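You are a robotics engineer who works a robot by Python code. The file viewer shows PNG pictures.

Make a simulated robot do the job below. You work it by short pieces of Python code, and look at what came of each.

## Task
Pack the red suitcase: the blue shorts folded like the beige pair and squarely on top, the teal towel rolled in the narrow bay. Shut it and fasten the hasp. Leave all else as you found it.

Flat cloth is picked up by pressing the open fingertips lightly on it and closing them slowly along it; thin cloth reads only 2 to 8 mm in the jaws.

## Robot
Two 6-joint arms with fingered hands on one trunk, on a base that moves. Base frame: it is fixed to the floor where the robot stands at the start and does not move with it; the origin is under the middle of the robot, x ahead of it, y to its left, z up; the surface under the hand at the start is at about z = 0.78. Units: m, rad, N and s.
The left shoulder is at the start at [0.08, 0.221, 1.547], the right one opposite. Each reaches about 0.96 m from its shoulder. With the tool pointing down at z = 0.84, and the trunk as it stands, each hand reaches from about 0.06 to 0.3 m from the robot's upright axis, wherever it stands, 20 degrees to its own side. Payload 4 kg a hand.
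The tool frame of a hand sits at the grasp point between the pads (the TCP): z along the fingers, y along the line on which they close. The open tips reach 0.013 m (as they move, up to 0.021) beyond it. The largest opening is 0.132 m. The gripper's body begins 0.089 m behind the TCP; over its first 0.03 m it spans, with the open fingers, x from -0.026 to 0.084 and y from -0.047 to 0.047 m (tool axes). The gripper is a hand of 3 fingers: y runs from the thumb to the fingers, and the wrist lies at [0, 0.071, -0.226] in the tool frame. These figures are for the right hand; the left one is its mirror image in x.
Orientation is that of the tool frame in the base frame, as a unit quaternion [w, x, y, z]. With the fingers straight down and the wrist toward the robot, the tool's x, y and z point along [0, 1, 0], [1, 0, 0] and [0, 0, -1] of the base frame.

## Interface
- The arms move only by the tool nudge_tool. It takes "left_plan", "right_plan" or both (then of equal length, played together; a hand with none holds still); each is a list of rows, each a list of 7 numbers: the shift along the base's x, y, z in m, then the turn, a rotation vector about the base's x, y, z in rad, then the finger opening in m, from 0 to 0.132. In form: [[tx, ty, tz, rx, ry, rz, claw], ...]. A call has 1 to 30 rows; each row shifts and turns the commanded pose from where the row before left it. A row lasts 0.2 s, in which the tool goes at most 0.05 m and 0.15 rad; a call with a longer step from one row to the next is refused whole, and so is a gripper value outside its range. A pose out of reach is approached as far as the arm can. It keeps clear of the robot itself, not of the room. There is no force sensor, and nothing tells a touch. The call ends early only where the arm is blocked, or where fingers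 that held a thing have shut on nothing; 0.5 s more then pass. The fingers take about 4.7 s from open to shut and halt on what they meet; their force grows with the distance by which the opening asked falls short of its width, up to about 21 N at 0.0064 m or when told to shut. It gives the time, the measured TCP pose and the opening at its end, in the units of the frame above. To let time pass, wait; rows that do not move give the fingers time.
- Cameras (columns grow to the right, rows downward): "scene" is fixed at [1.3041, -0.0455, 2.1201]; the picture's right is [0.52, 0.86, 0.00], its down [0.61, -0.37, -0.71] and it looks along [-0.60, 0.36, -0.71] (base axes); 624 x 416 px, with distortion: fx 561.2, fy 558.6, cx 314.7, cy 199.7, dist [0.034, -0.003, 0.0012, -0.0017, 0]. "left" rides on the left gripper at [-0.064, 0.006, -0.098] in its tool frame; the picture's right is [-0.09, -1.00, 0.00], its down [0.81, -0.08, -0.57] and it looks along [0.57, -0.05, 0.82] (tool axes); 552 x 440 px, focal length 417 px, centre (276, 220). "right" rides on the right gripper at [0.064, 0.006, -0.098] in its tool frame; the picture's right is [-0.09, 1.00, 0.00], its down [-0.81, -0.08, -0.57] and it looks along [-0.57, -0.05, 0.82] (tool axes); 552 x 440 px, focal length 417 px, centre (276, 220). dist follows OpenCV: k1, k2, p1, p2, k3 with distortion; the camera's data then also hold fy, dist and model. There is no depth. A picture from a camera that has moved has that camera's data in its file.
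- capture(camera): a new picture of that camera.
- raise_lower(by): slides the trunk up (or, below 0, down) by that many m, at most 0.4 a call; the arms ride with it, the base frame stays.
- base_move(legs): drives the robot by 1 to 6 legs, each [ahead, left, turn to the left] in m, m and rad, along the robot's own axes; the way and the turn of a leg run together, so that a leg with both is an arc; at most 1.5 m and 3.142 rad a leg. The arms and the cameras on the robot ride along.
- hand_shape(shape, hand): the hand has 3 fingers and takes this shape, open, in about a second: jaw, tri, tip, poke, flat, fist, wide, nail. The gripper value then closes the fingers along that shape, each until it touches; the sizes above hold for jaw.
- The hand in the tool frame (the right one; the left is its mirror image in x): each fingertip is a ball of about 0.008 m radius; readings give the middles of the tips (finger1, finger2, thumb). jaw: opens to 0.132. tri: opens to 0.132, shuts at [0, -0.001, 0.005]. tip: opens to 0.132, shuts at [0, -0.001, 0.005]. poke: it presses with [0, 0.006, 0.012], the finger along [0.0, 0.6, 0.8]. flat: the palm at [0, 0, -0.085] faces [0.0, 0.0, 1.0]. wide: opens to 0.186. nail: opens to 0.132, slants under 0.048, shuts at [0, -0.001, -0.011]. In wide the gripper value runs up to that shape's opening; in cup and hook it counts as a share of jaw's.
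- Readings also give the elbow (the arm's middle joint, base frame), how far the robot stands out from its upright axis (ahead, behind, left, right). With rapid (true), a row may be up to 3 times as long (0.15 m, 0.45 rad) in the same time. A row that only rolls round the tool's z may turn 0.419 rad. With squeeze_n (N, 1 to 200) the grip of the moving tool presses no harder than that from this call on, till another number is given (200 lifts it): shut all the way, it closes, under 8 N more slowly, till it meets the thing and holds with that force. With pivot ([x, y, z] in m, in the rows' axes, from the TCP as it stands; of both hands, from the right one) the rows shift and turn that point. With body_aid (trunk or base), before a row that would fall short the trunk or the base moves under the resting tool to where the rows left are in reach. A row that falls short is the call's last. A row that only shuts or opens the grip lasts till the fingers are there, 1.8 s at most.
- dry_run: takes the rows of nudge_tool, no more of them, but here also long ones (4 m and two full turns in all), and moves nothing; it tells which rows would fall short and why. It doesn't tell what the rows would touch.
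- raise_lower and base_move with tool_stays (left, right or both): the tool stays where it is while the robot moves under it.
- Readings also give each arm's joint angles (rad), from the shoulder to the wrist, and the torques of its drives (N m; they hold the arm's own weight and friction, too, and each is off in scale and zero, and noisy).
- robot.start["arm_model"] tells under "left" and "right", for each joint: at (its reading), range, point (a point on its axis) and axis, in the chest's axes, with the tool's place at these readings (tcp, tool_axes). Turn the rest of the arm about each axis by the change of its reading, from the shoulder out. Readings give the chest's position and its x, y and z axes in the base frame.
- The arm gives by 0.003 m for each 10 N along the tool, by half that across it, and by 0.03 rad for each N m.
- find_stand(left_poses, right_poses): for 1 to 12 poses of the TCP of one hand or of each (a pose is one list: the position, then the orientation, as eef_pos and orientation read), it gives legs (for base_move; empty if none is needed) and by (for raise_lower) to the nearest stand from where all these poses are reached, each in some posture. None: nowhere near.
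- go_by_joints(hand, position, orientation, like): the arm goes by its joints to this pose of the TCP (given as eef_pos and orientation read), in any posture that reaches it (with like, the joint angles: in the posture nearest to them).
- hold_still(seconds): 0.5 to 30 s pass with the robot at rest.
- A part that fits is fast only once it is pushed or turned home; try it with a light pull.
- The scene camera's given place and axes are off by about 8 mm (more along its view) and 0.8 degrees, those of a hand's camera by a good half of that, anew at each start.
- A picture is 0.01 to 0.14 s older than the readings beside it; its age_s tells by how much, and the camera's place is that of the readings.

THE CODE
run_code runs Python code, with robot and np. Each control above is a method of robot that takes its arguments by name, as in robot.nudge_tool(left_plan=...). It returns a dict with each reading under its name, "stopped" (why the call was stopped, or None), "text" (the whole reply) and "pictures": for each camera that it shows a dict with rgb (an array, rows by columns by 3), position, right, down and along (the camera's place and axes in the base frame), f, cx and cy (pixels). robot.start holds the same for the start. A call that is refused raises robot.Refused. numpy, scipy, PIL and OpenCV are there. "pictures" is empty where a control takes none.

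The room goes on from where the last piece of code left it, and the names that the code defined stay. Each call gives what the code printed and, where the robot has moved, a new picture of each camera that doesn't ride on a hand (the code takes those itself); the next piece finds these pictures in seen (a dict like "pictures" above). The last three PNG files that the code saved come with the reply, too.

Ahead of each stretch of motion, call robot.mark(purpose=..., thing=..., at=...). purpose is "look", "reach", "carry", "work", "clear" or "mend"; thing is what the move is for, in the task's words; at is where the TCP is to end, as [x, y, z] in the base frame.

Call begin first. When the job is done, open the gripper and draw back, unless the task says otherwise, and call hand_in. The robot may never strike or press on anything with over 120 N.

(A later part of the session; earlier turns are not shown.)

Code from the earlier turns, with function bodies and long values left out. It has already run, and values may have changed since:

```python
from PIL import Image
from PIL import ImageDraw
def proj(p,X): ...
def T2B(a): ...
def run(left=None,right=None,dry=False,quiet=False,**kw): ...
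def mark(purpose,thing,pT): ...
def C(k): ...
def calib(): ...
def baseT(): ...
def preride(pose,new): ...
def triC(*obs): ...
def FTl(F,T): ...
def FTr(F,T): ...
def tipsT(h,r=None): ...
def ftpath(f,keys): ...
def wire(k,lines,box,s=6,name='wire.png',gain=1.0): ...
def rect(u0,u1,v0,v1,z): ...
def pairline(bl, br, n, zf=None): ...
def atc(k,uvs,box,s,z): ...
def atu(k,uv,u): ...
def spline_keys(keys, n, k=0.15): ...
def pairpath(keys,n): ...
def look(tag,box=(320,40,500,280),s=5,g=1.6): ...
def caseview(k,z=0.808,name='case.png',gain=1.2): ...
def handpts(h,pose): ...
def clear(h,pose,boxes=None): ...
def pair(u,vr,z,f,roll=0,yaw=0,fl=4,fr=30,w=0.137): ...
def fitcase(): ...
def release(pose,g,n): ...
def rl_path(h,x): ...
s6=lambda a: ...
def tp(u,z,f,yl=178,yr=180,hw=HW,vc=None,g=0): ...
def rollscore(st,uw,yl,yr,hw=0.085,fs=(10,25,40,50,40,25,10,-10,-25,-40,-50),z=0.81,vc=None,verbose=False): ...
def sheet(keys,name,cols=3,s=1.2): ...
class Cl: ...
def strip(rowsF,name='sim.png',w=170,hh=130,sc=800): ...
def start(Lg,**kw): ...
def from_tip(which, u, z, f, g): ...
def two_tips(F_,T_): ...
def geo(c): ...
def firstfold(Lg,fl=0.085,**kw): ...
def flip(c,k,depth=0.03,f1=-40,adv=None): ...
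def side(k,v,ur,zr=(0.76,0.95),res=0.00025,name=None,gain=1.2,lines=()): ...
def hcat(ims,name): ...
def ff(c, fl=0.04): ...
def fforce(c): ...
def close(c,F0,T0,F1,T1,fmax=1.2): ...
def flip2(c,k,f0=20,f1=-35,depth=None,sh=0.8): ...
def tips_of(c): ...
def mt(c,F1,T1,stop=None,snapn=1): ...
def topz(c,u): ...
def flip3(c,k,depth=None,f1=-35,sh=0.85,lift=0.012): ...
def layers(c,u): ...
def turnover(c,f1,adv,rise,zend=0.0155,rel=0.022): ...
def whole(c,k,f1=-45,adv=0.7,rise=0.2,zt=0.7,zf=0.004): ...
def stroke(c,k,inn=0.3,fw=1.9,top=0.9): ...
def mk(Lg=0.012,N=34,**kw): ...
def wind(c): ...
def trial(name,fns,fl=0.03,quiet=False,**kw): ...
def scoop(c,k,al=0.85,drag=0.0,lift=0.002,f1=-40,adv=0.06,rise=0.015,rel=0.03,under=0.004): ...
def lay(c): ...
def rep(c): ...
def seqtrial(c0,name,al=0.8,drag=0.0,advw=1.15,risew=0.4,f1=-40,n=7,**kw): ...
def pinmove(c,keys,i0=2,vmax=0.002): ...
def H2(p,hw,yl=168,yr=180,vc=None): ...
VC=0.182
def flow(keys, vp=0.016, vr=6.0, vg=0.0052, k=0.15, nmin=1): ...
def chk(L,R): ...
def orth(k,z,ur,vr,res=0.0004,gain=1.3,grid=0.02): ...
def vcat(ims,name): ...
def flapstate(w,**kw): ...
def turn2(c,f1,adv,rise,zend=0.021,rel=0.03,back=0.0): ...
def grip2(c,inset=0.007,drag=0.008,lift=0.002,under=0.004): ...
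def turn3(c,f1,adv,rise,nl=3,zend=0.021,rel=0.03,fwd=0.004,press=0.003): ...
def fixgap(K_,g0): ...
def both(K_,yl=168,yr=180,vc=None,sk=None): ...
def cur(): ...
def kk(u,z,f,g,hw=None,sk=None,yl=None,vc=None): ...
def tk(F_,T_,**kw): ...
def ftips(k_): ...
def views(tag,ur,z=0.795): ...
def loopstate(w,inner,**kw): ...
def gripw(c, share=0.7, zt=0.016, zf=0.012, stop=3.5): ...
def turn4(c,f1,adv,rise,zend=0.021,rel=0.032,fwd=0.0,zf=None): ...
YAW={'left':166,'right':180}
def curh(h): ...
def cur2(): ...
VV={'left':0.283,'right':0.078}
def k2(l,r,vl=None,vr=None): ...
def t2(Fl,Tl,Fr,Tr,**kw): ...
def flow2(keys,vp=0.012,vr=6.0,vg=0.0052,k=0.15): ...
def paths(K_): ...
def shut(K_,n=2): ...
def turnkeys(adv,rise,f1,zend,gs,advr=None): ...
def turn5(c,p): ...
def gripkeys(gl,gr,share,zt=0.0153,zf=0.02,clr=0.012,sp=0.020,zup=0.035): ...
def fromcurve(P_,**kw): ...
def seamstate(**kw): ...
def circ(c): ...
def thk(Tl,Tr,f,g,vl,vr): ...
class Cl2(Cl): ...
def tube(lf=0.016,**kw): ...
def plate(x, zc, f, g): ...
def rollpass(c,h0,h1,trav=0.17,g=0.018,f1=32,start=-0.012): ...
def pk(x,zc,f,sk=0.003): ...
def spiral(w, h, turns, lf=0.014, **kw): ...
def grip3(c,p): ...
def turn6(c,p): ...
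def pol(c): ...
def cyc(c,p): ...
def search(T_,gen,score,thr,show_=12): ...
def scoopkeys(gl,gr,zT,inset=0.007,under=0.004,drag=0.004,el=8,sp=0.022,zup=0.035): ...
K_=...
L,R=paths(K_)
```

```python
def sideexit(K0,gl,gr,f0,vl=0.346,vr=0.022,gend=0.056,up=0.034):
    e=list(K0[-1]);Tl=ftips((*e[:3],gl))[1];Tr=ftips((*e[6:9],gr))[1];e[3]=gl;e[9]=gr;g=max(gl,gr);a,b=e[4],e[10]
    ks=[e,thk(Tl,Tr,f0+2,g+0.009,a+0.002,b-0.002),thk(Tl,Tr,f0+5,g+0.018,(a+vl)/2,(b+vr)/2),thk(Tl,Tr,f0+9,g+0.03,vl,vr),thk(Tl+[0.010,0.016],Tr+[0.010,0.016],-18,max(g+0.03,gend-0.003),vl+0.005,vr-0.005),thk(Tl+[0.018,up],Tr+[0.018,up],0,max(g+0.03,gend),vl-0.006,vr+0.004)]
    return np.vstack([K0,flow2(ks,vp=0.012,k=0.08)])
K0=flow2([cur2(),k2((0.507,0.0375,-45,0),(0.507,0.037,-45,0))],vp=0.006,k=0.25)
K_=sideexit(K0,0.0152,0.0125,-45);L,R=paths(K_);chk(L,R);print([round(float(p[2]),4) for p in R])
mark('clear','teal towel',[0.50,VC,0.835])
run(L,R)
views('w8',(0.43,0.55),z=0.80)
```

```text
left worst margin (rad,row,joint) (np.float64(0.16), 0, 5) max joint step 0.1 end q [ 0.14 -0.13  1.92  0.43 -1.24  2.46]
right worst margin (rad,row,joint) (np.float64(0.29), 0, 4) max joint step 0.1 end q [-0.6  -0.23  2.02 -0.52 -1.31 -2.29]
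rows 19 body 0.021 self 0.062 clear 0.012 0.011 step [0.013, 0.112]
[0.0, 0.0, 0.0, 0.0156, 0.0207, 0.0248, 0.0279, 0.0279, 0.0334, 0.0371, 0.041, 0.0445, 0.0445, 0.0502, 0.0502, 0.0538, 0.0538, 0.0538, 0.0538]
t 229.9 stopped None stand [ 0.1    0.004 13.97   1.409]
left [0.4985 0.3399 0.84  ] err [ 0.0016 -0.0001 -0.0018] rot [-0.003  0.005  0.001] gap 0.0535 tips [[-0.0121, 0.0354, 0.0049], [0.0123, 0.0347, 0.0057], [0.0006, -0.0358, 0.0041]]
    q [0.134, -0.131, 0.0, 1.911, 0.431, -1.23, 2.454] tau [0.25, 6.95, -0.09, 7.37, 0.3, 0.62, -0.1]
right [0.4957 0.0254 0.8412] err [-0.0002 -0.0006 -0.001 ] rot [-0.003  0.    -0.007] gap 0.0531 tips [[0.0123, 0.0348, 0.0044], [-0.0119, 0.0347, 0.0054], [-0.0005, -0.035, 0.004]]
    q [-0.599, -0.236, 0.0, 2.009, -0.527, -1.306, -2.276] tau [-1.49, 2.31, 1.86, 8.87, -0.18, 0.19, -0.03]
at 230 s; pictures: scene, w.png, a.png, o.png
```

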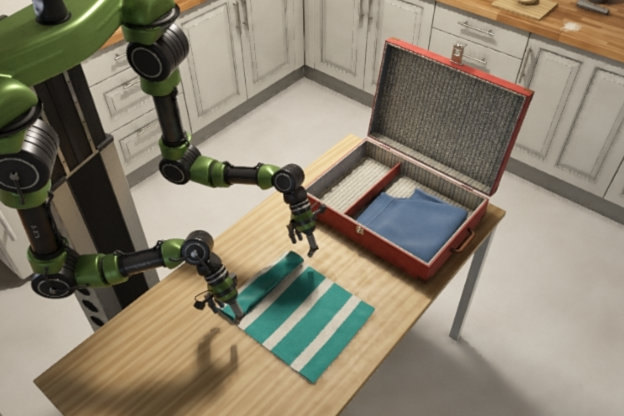

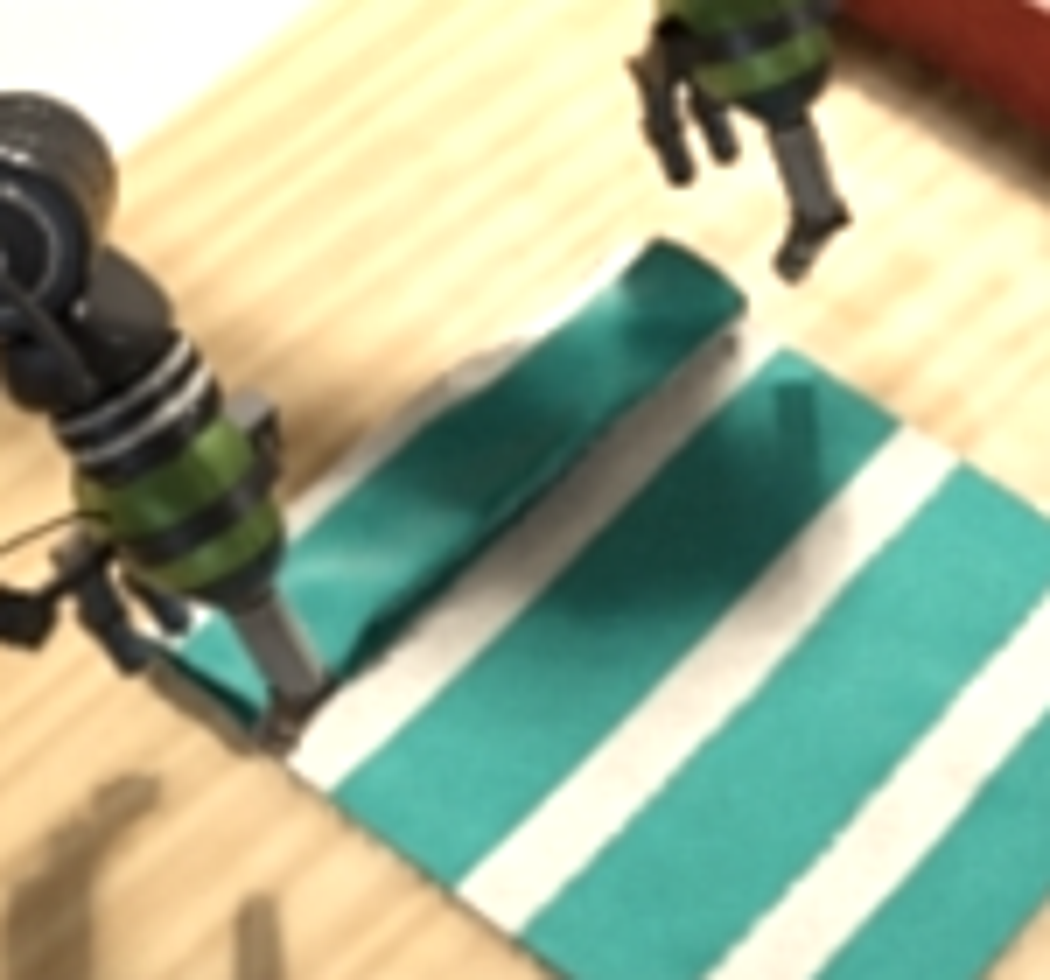

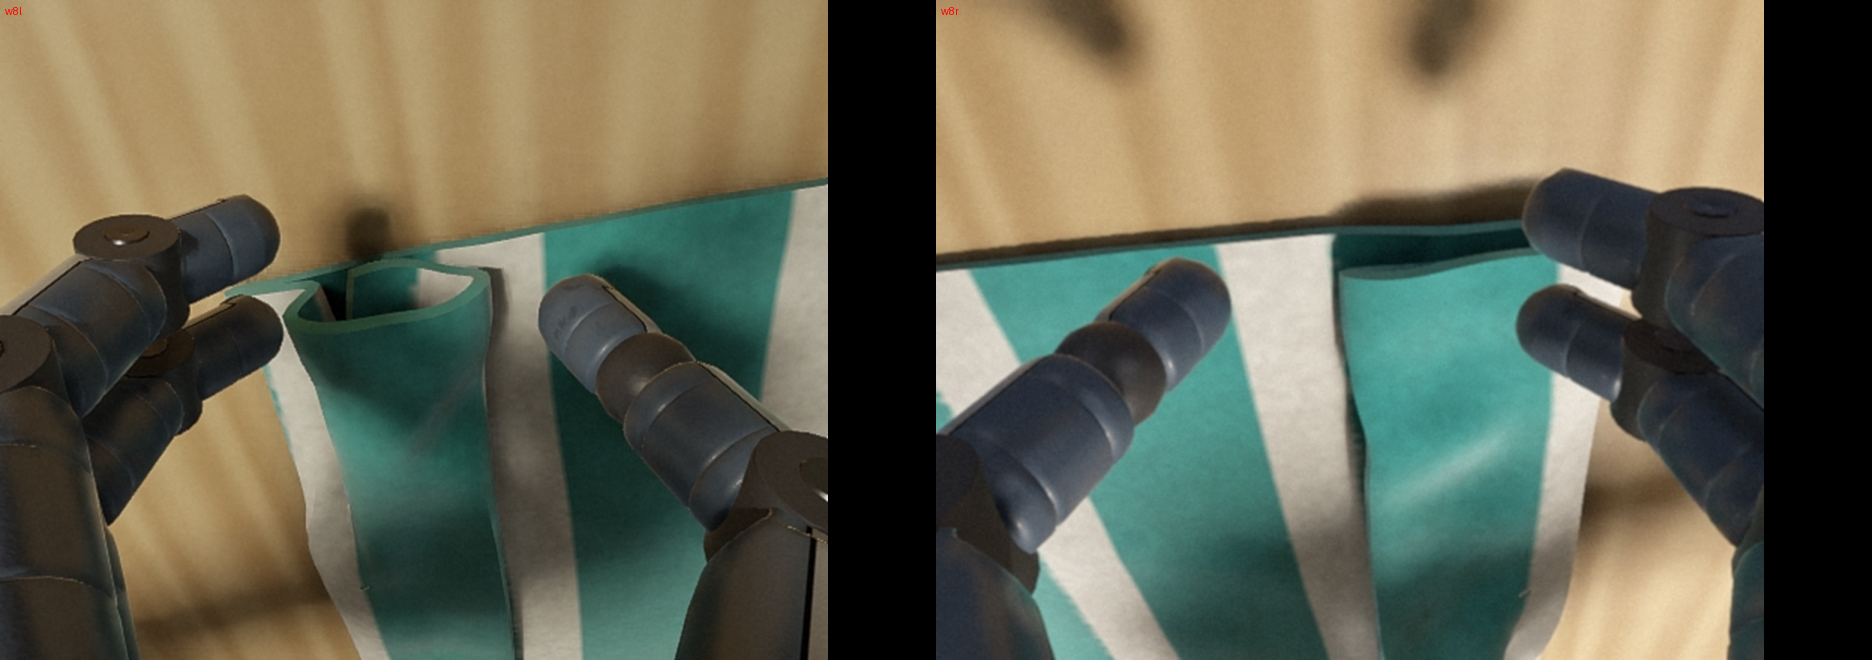

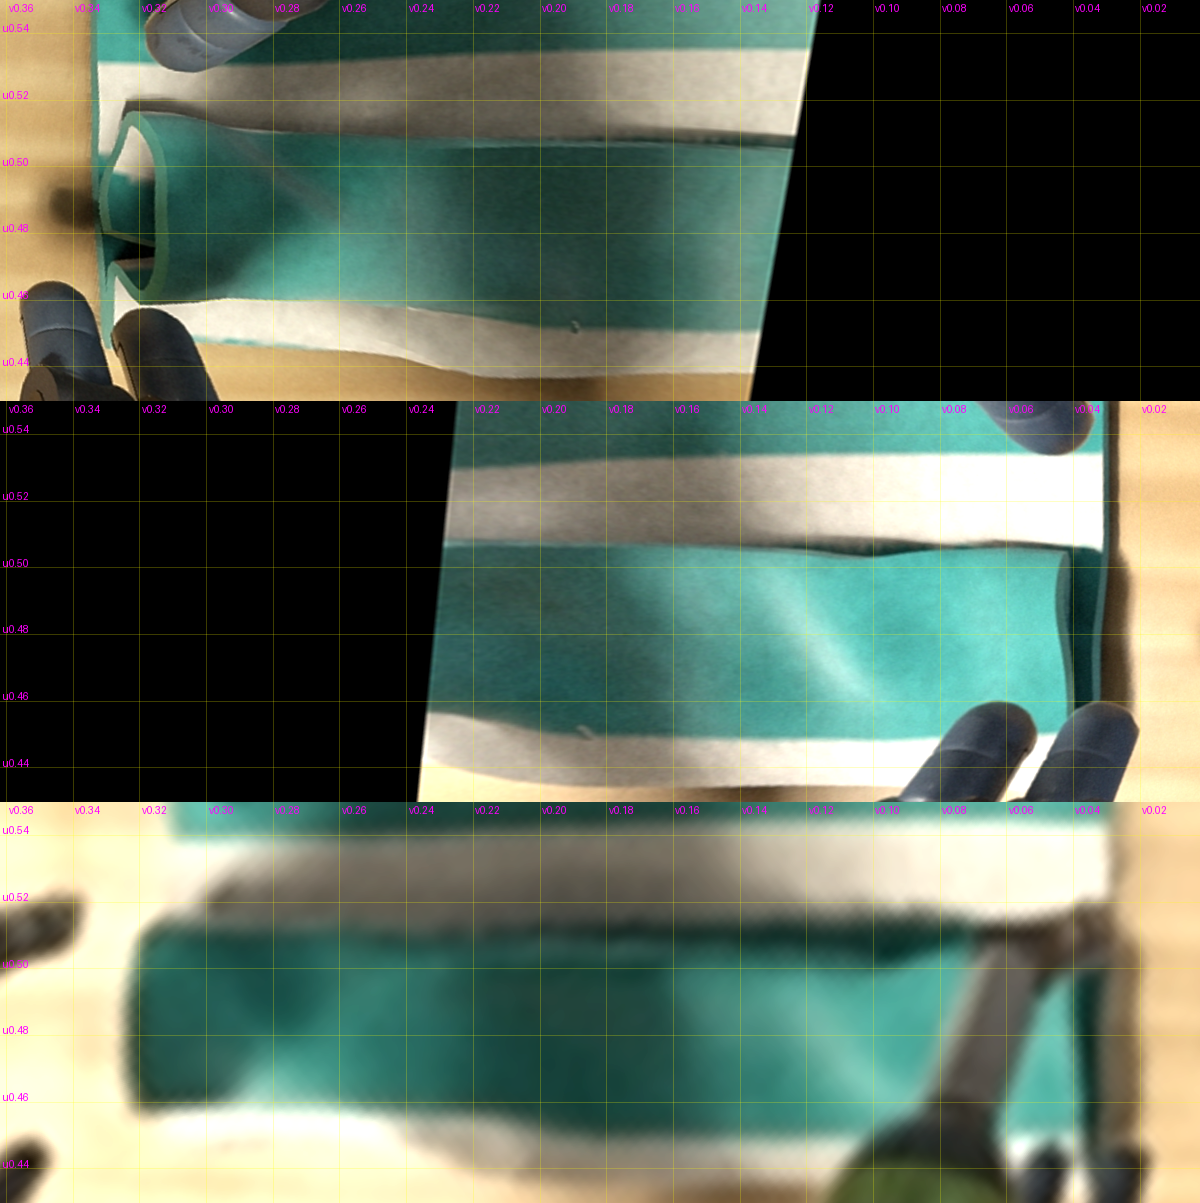

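```python
hcat([side('w8l',0.327,(0.425,0.545),zr=(0.77,0.83),res=0.00015,gain=1.6),side('w8r',0.0385,(0.425,0.545),zr=(0.77,0.83),res=0.00015,gain=1.6)],'a.png')
hcat([side('w8s',0.040,(0.425,0.545),zr=(0.76,0.84),res=0.00015,gain=1.8)],'b.png')
```

```text
at 230 s; pictures: a.png, b.png
```

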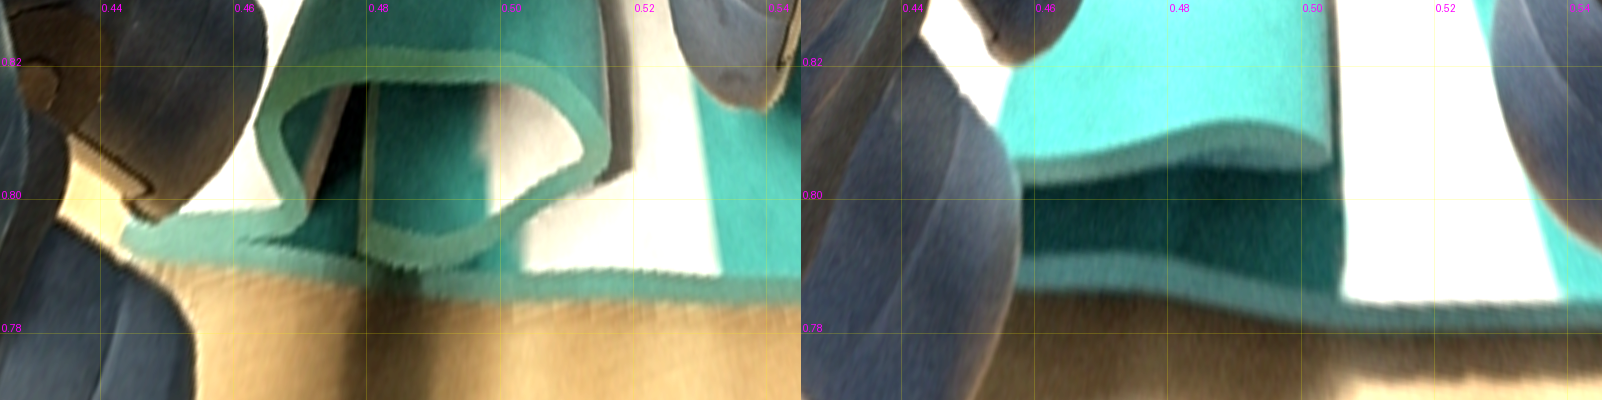

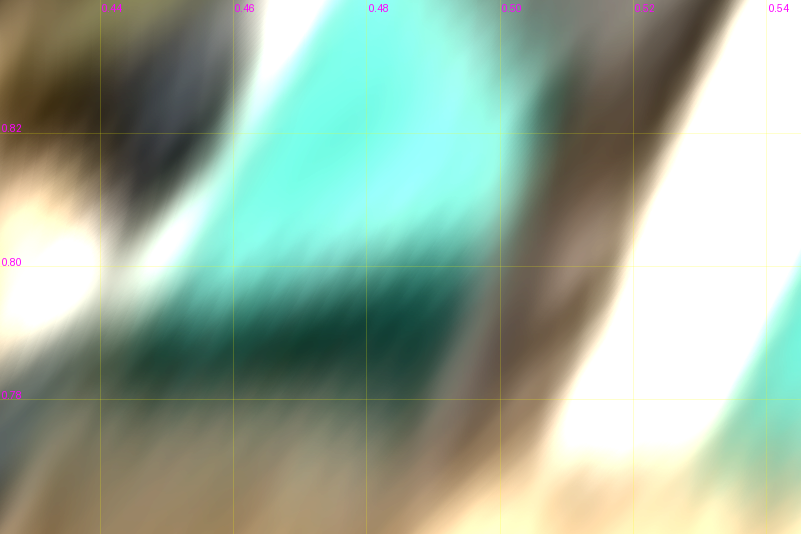

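```python
VV.update(left=0.260,right=0.105);YAW['left']=165
def th2(ul,ur,z,f,g,**kw): return k2(from_tip('t',ul,z,f,g),from_tip('t',ur,z,f,g),**kw)
ks=[cur2(),th2(0.526,0.523,0.042,-18,0.054,vl=0.285,vr=0.080),th2(0.522,0.519,0.0195,-28,0.054),th2(0.500,0.497,0.0185,-28,0.054),th2(0.472,0.470,0.0185,-27,0.054)]
K_=flow2(ks,vp=0.011,k=0.15);L,R=paths(K_);chk(L,R)
mark('mend','teal towel',[0.44,VC,0.82])
run(L,R)
views('x0',(0.39,0.51),z=0.80)
```

```text
left worst margin (rad,row,joint) (np.float64(0.17), 9, 5) max joint step 0.07 end q [-0.13 -0.04  1.78  0.19 -1.55  2.82]
right worst margin (rad,row,joint) (np.float64(0.42), 14, 4) max joint step 0.09 end q [-0.62  0.02  1.71 -0.17 -1.59 -2.29]
rows 15 body 0.008 self 0.037 clear 0.01 0.01 step [0.012, 0.071]
t 233.4 stopped None stand [ 0.101  0.005 13.97   1.409]
left [0.4442 0.2607 0.8166] err [ 0.0014  0.0007 -0.0018] rot [-0.004  0.007  0.002] gap 0.0535 tips [[-0.0121, 0.0354, 0.0049], [0.0123, 0.0347, 0.0057], [0.0006, -0.0358, 0.0041]]
    q [-0.127, -0.044, 0.0, 1.772, 0.194, -1.545, 2.82] tau [-0.08, 8.2, -0.05, 6.7, -0.02, 0.04, -0.03]
right [0.4406 0.1048 0.8175] err [-0.0003 -0.0002 -0.0009] rot [-0.006 -0.002 -0.005] gap 0.0531 tips [[0.0123, 0.0348, 0.0044], [-0.0119, 0.0347, 0.0054], [-0.0001, -0.0361, 0.0032]]
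    q [-0.63, 0.016, 0.0, 1.714, -0.18, -1.585, -2.279] tau [-1.63, 6.96, 1.78, 8.58, 0.21, -0.3, -0.02]
at 233 s; pictures: scene, w.png, a.png, o.png
```

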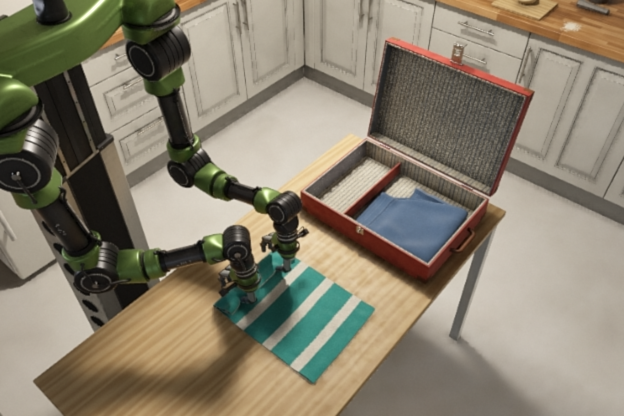

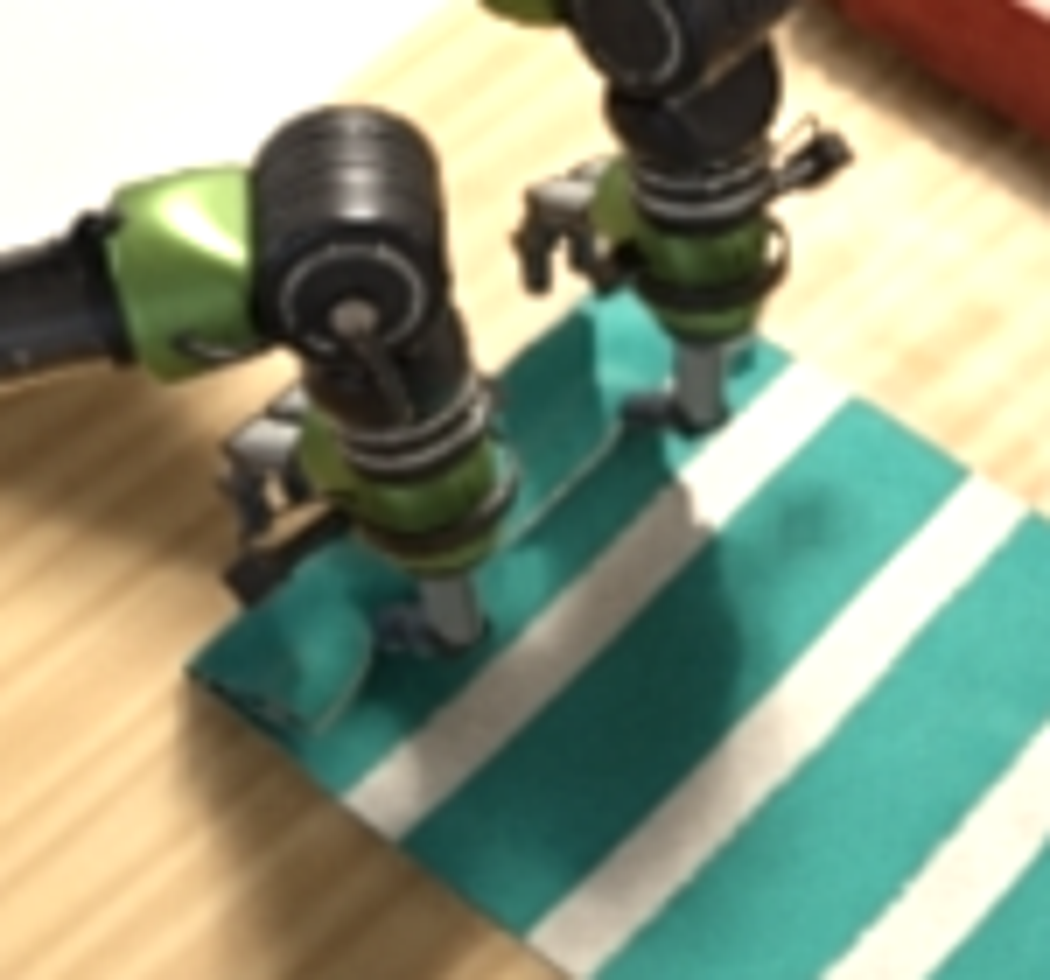

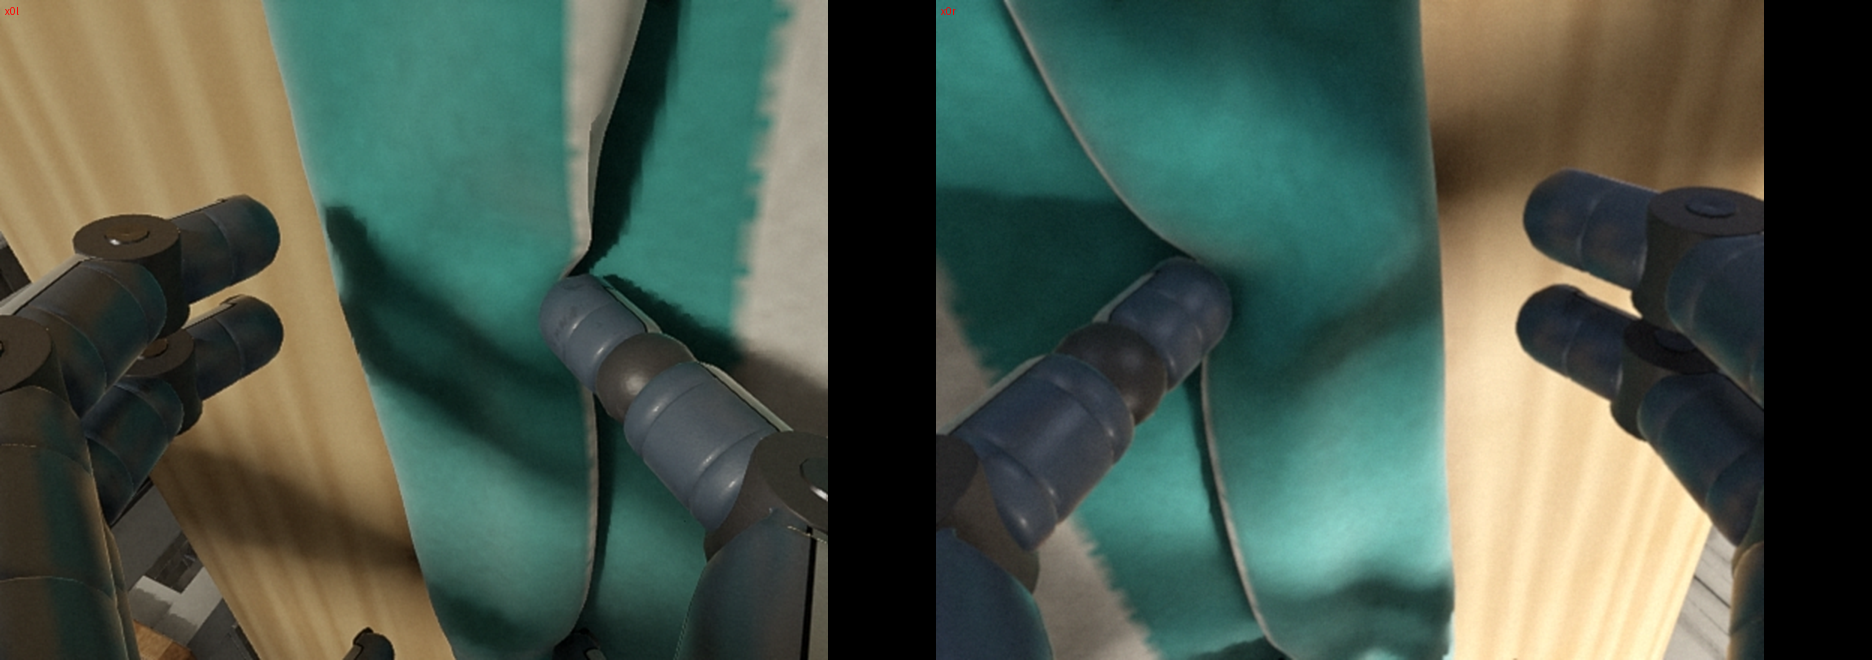

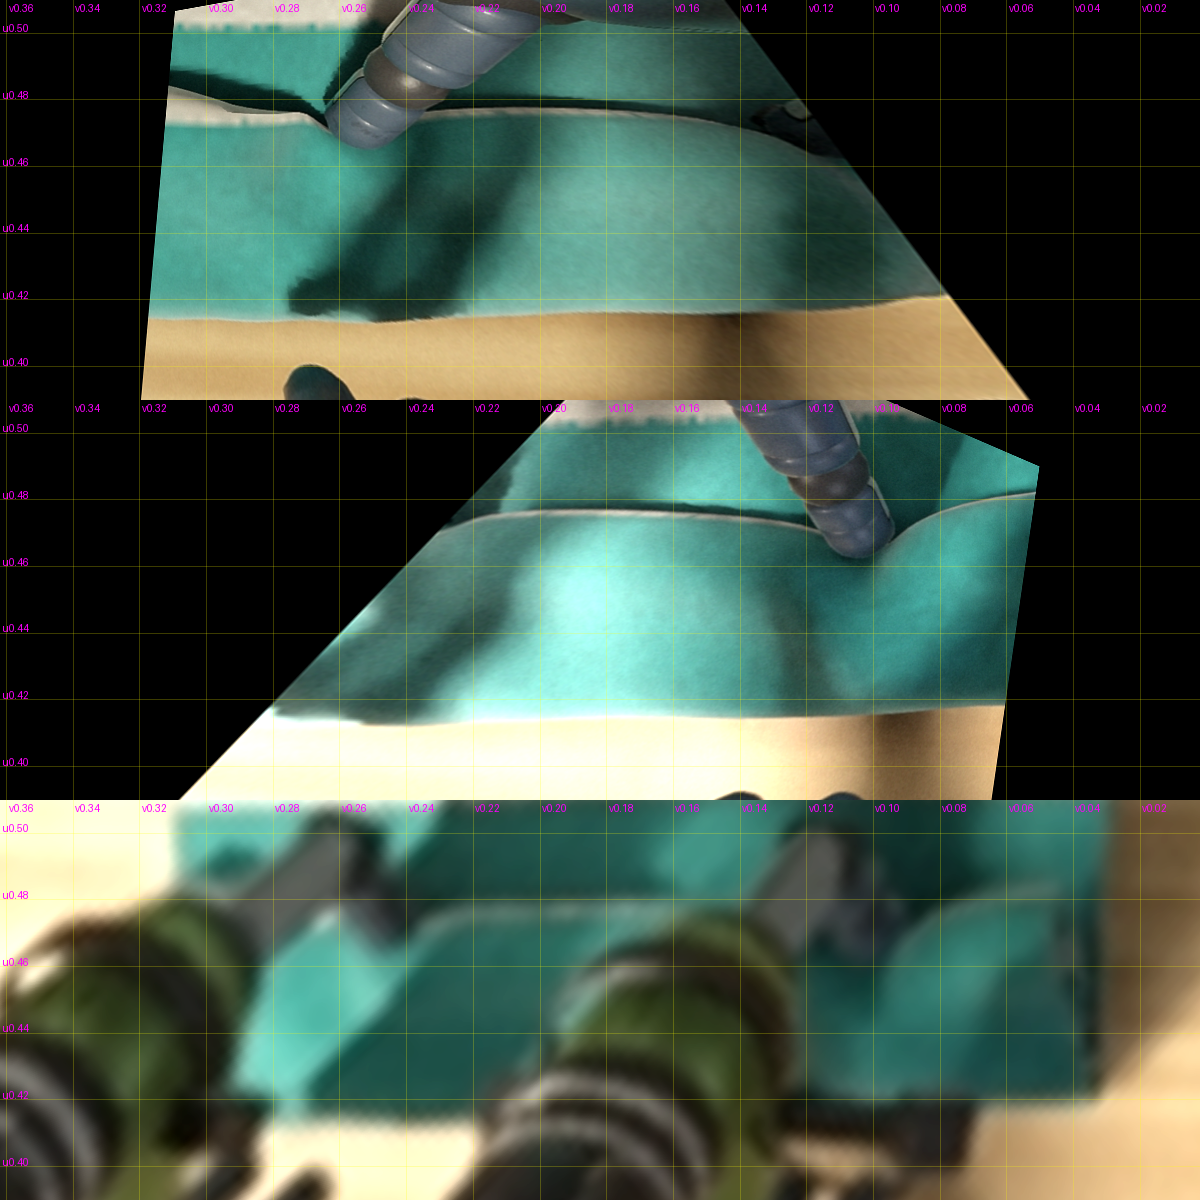

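```python
import inspect
views('y0',(0.38,0.56))
print(np.round(cur2(),4))
print(ftips(curh('left')),ftips(curh('right')))
print(globals().keys().__len__())
```

```text
[  0.4429   0.0384 -27.       0.0538   0.26   165.       0.4409   0.0384 -27.       0.0538   0.105  180.    ]
(array([0.4097, 0.0502]), array([0.4719, 0.0185])) (array([0.4077, 0.0502]), array([0.4699, 0.0185]))
418
at 233 s; pictures: w.png, a.png, o.png
```

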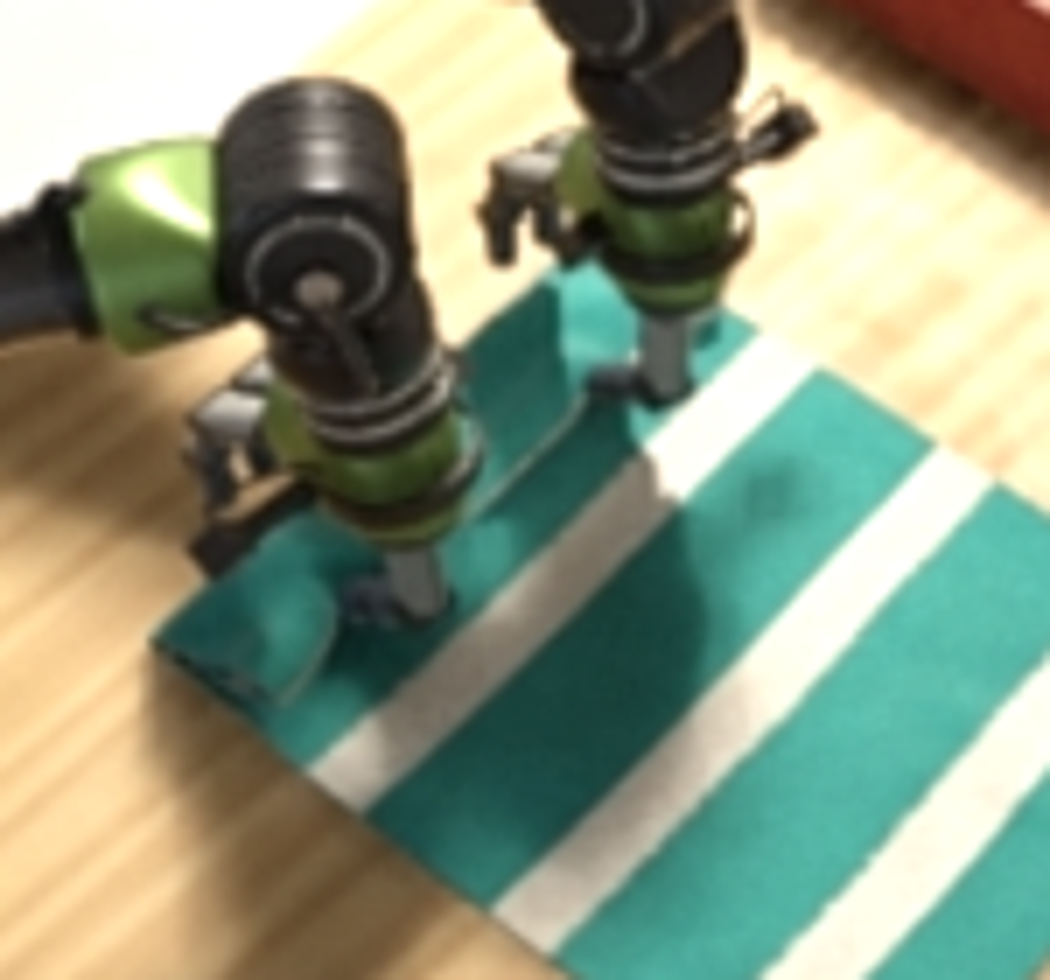

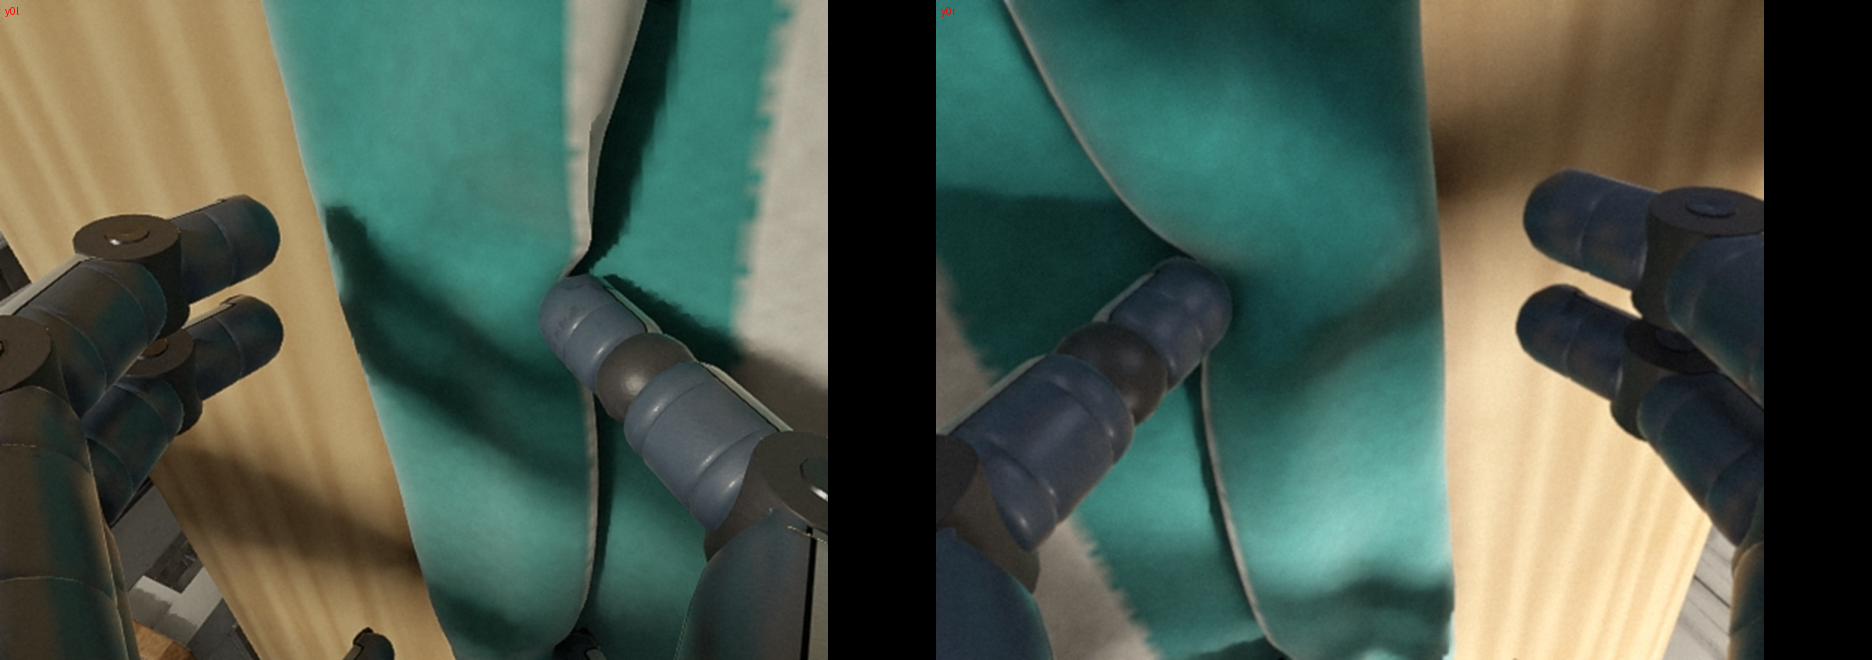

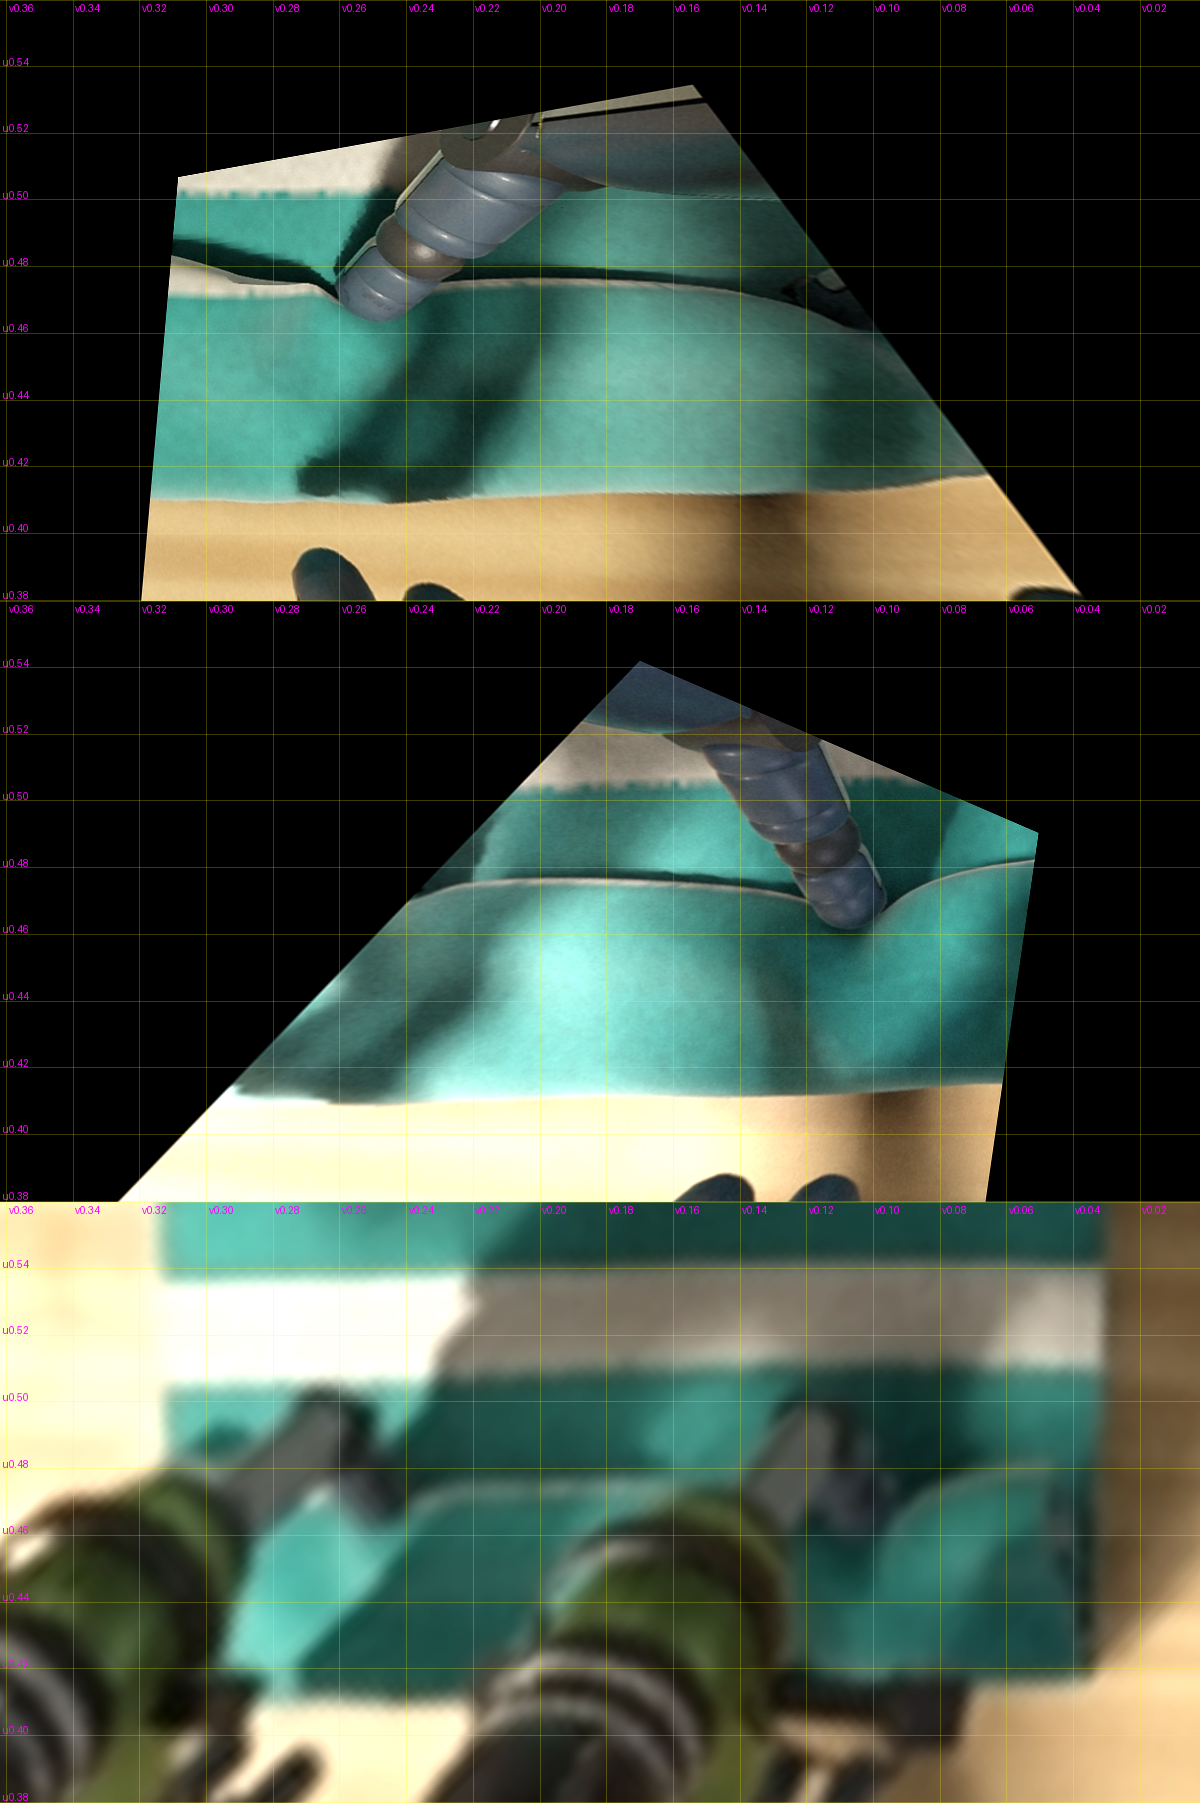

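```python
import time
ks=['v3','v4','v5','v6','v7','v8','v9','w7','w8','x0']
sheet([k+c for k in ks[:5] for c in 'lr'],'a.png',cols=4,s=0.9)
sheet([k+c for k in ks[5:] for c in 'lr'],'b.png',cols=4,s=0.9)
ims=[]
for k in ['u5','u6','u7','u8','u9','v0','v1','v2']+ks:
    p=C(k+'s');c_=proj(p,T2B(np.array([[0.47,VC,0.8]])))[0].astype(int)
    im=Image.fromarray(p['rgb']).crop((c_[0]-60,c_[1]-55,c_[0]+60,c_[1]+55)).resize((360,330),Image.BICUBIC);ImageDraw.Draw(im).text((2,2),k,fill='red');ims.append(im)
I_=Image.new('RGB',(360*5,330*4))
for i,im in enumerate(ims): I_.paste(im,(360*(i%5),330*(i//5)))
I_.save('c.png')
```

```text
at 233 s; pictures: c.png
```

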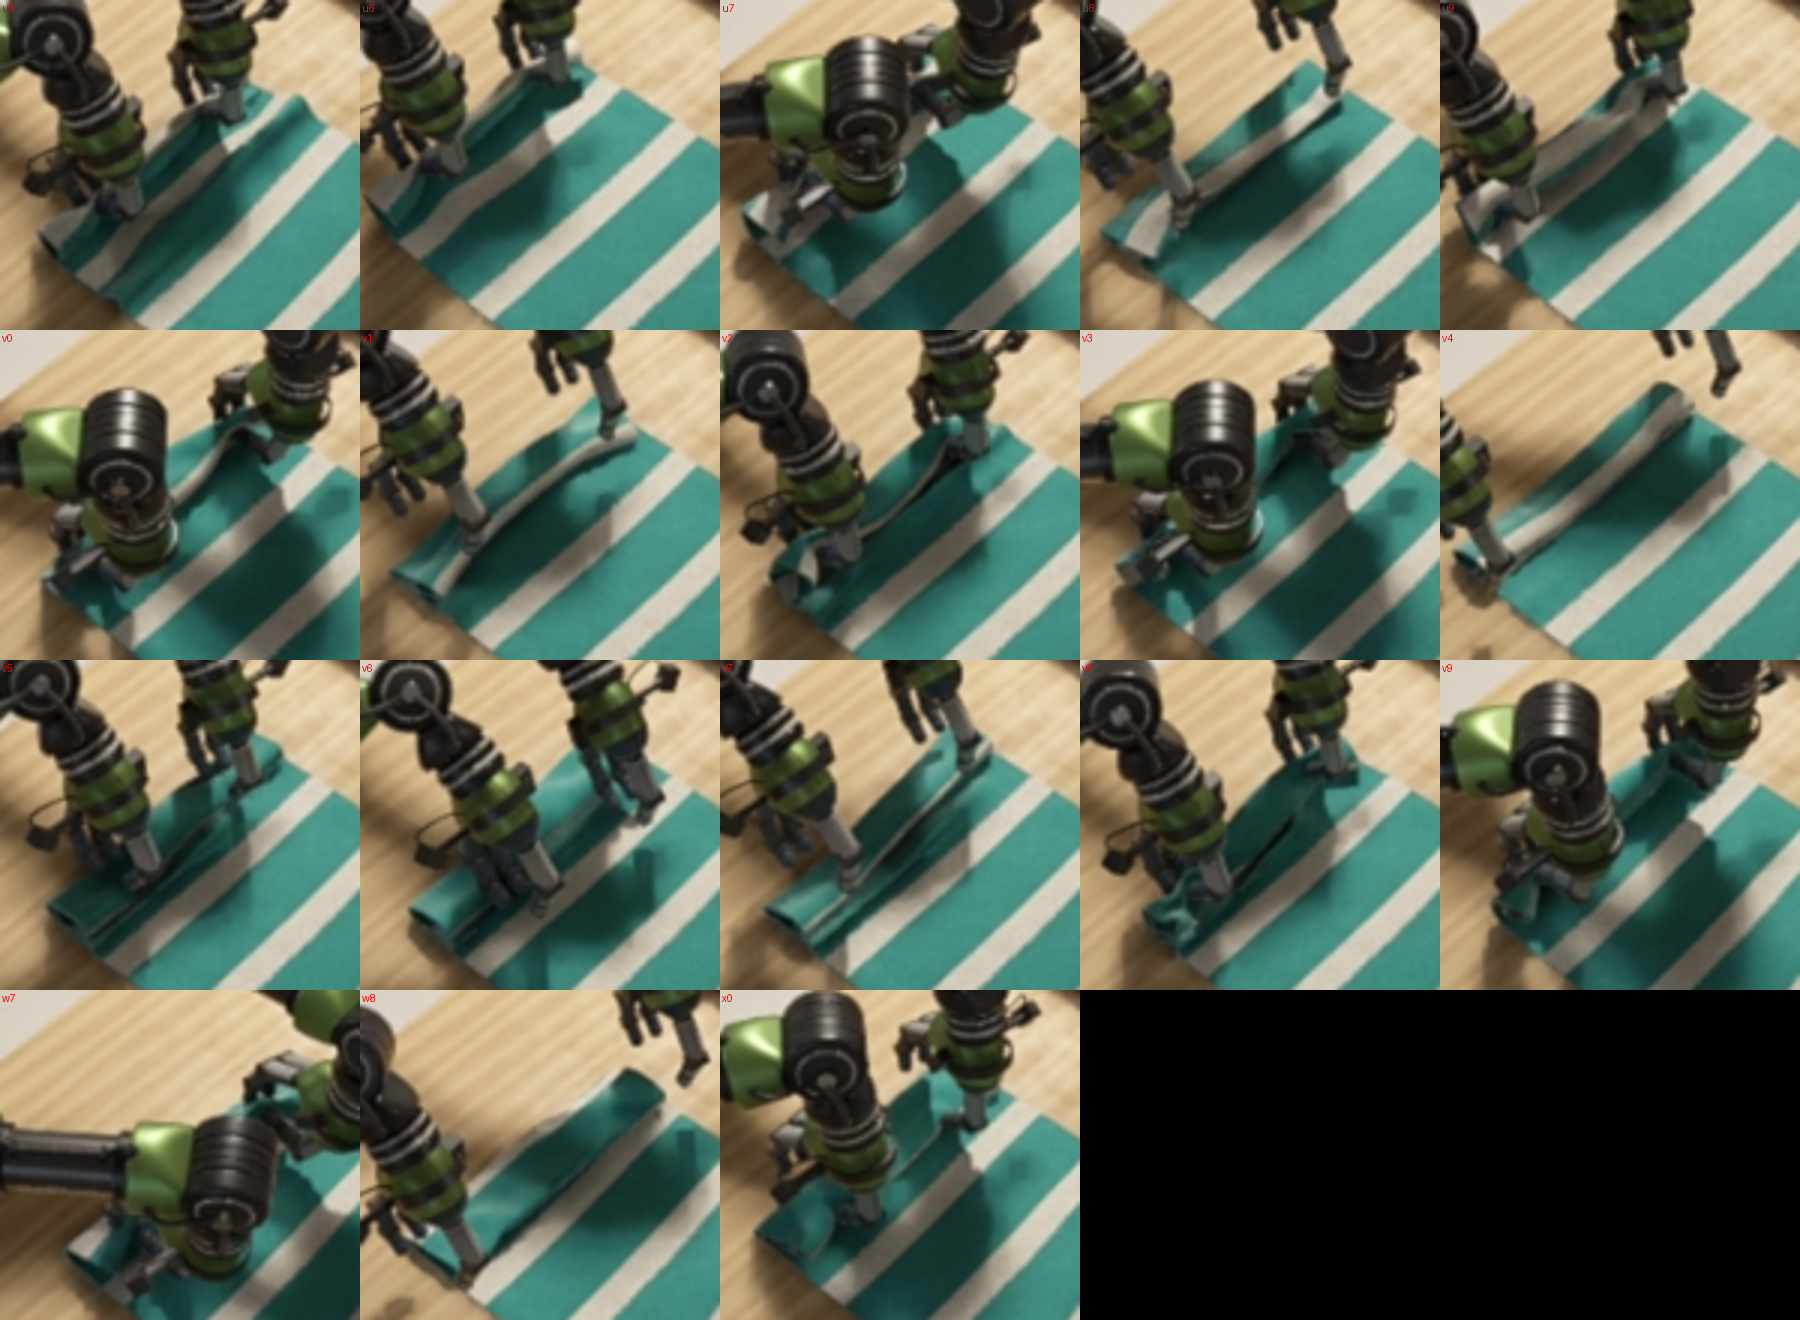

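```python
sheet([k+c for k in ['v2','v3','v4','v5'] for c in 'lr'],'a.png',cols=4,s=0.85)
sheet([k+c for k in ['v6','v7','v8','v9'] for c in 'lr'],'b.png',cols=4,s=0.85)
sheet([k+c for k in ['w7','w8'] for c in 'lr'],'d.png',cols=4,s=0.85)
```

```text
at 233 s; pictures: none, as the robot has not moved
```

```python
sheet([k+c for k in ['v2','v3','v4','v5'] for c in 'lr'],'a.png',cols=4,s=0.79)
sheet([k+c for k in ['v6','v7','v8','v9'] for c in 'lr'],'b.png',cols=4,s=0.79)
sheet([k+c for k in ['w7','w8'] for c in 'lr'],'d.png',cols=2,s=1.3)
```

```text
at 233 s; pictures: a.png, b.png, d.png
```

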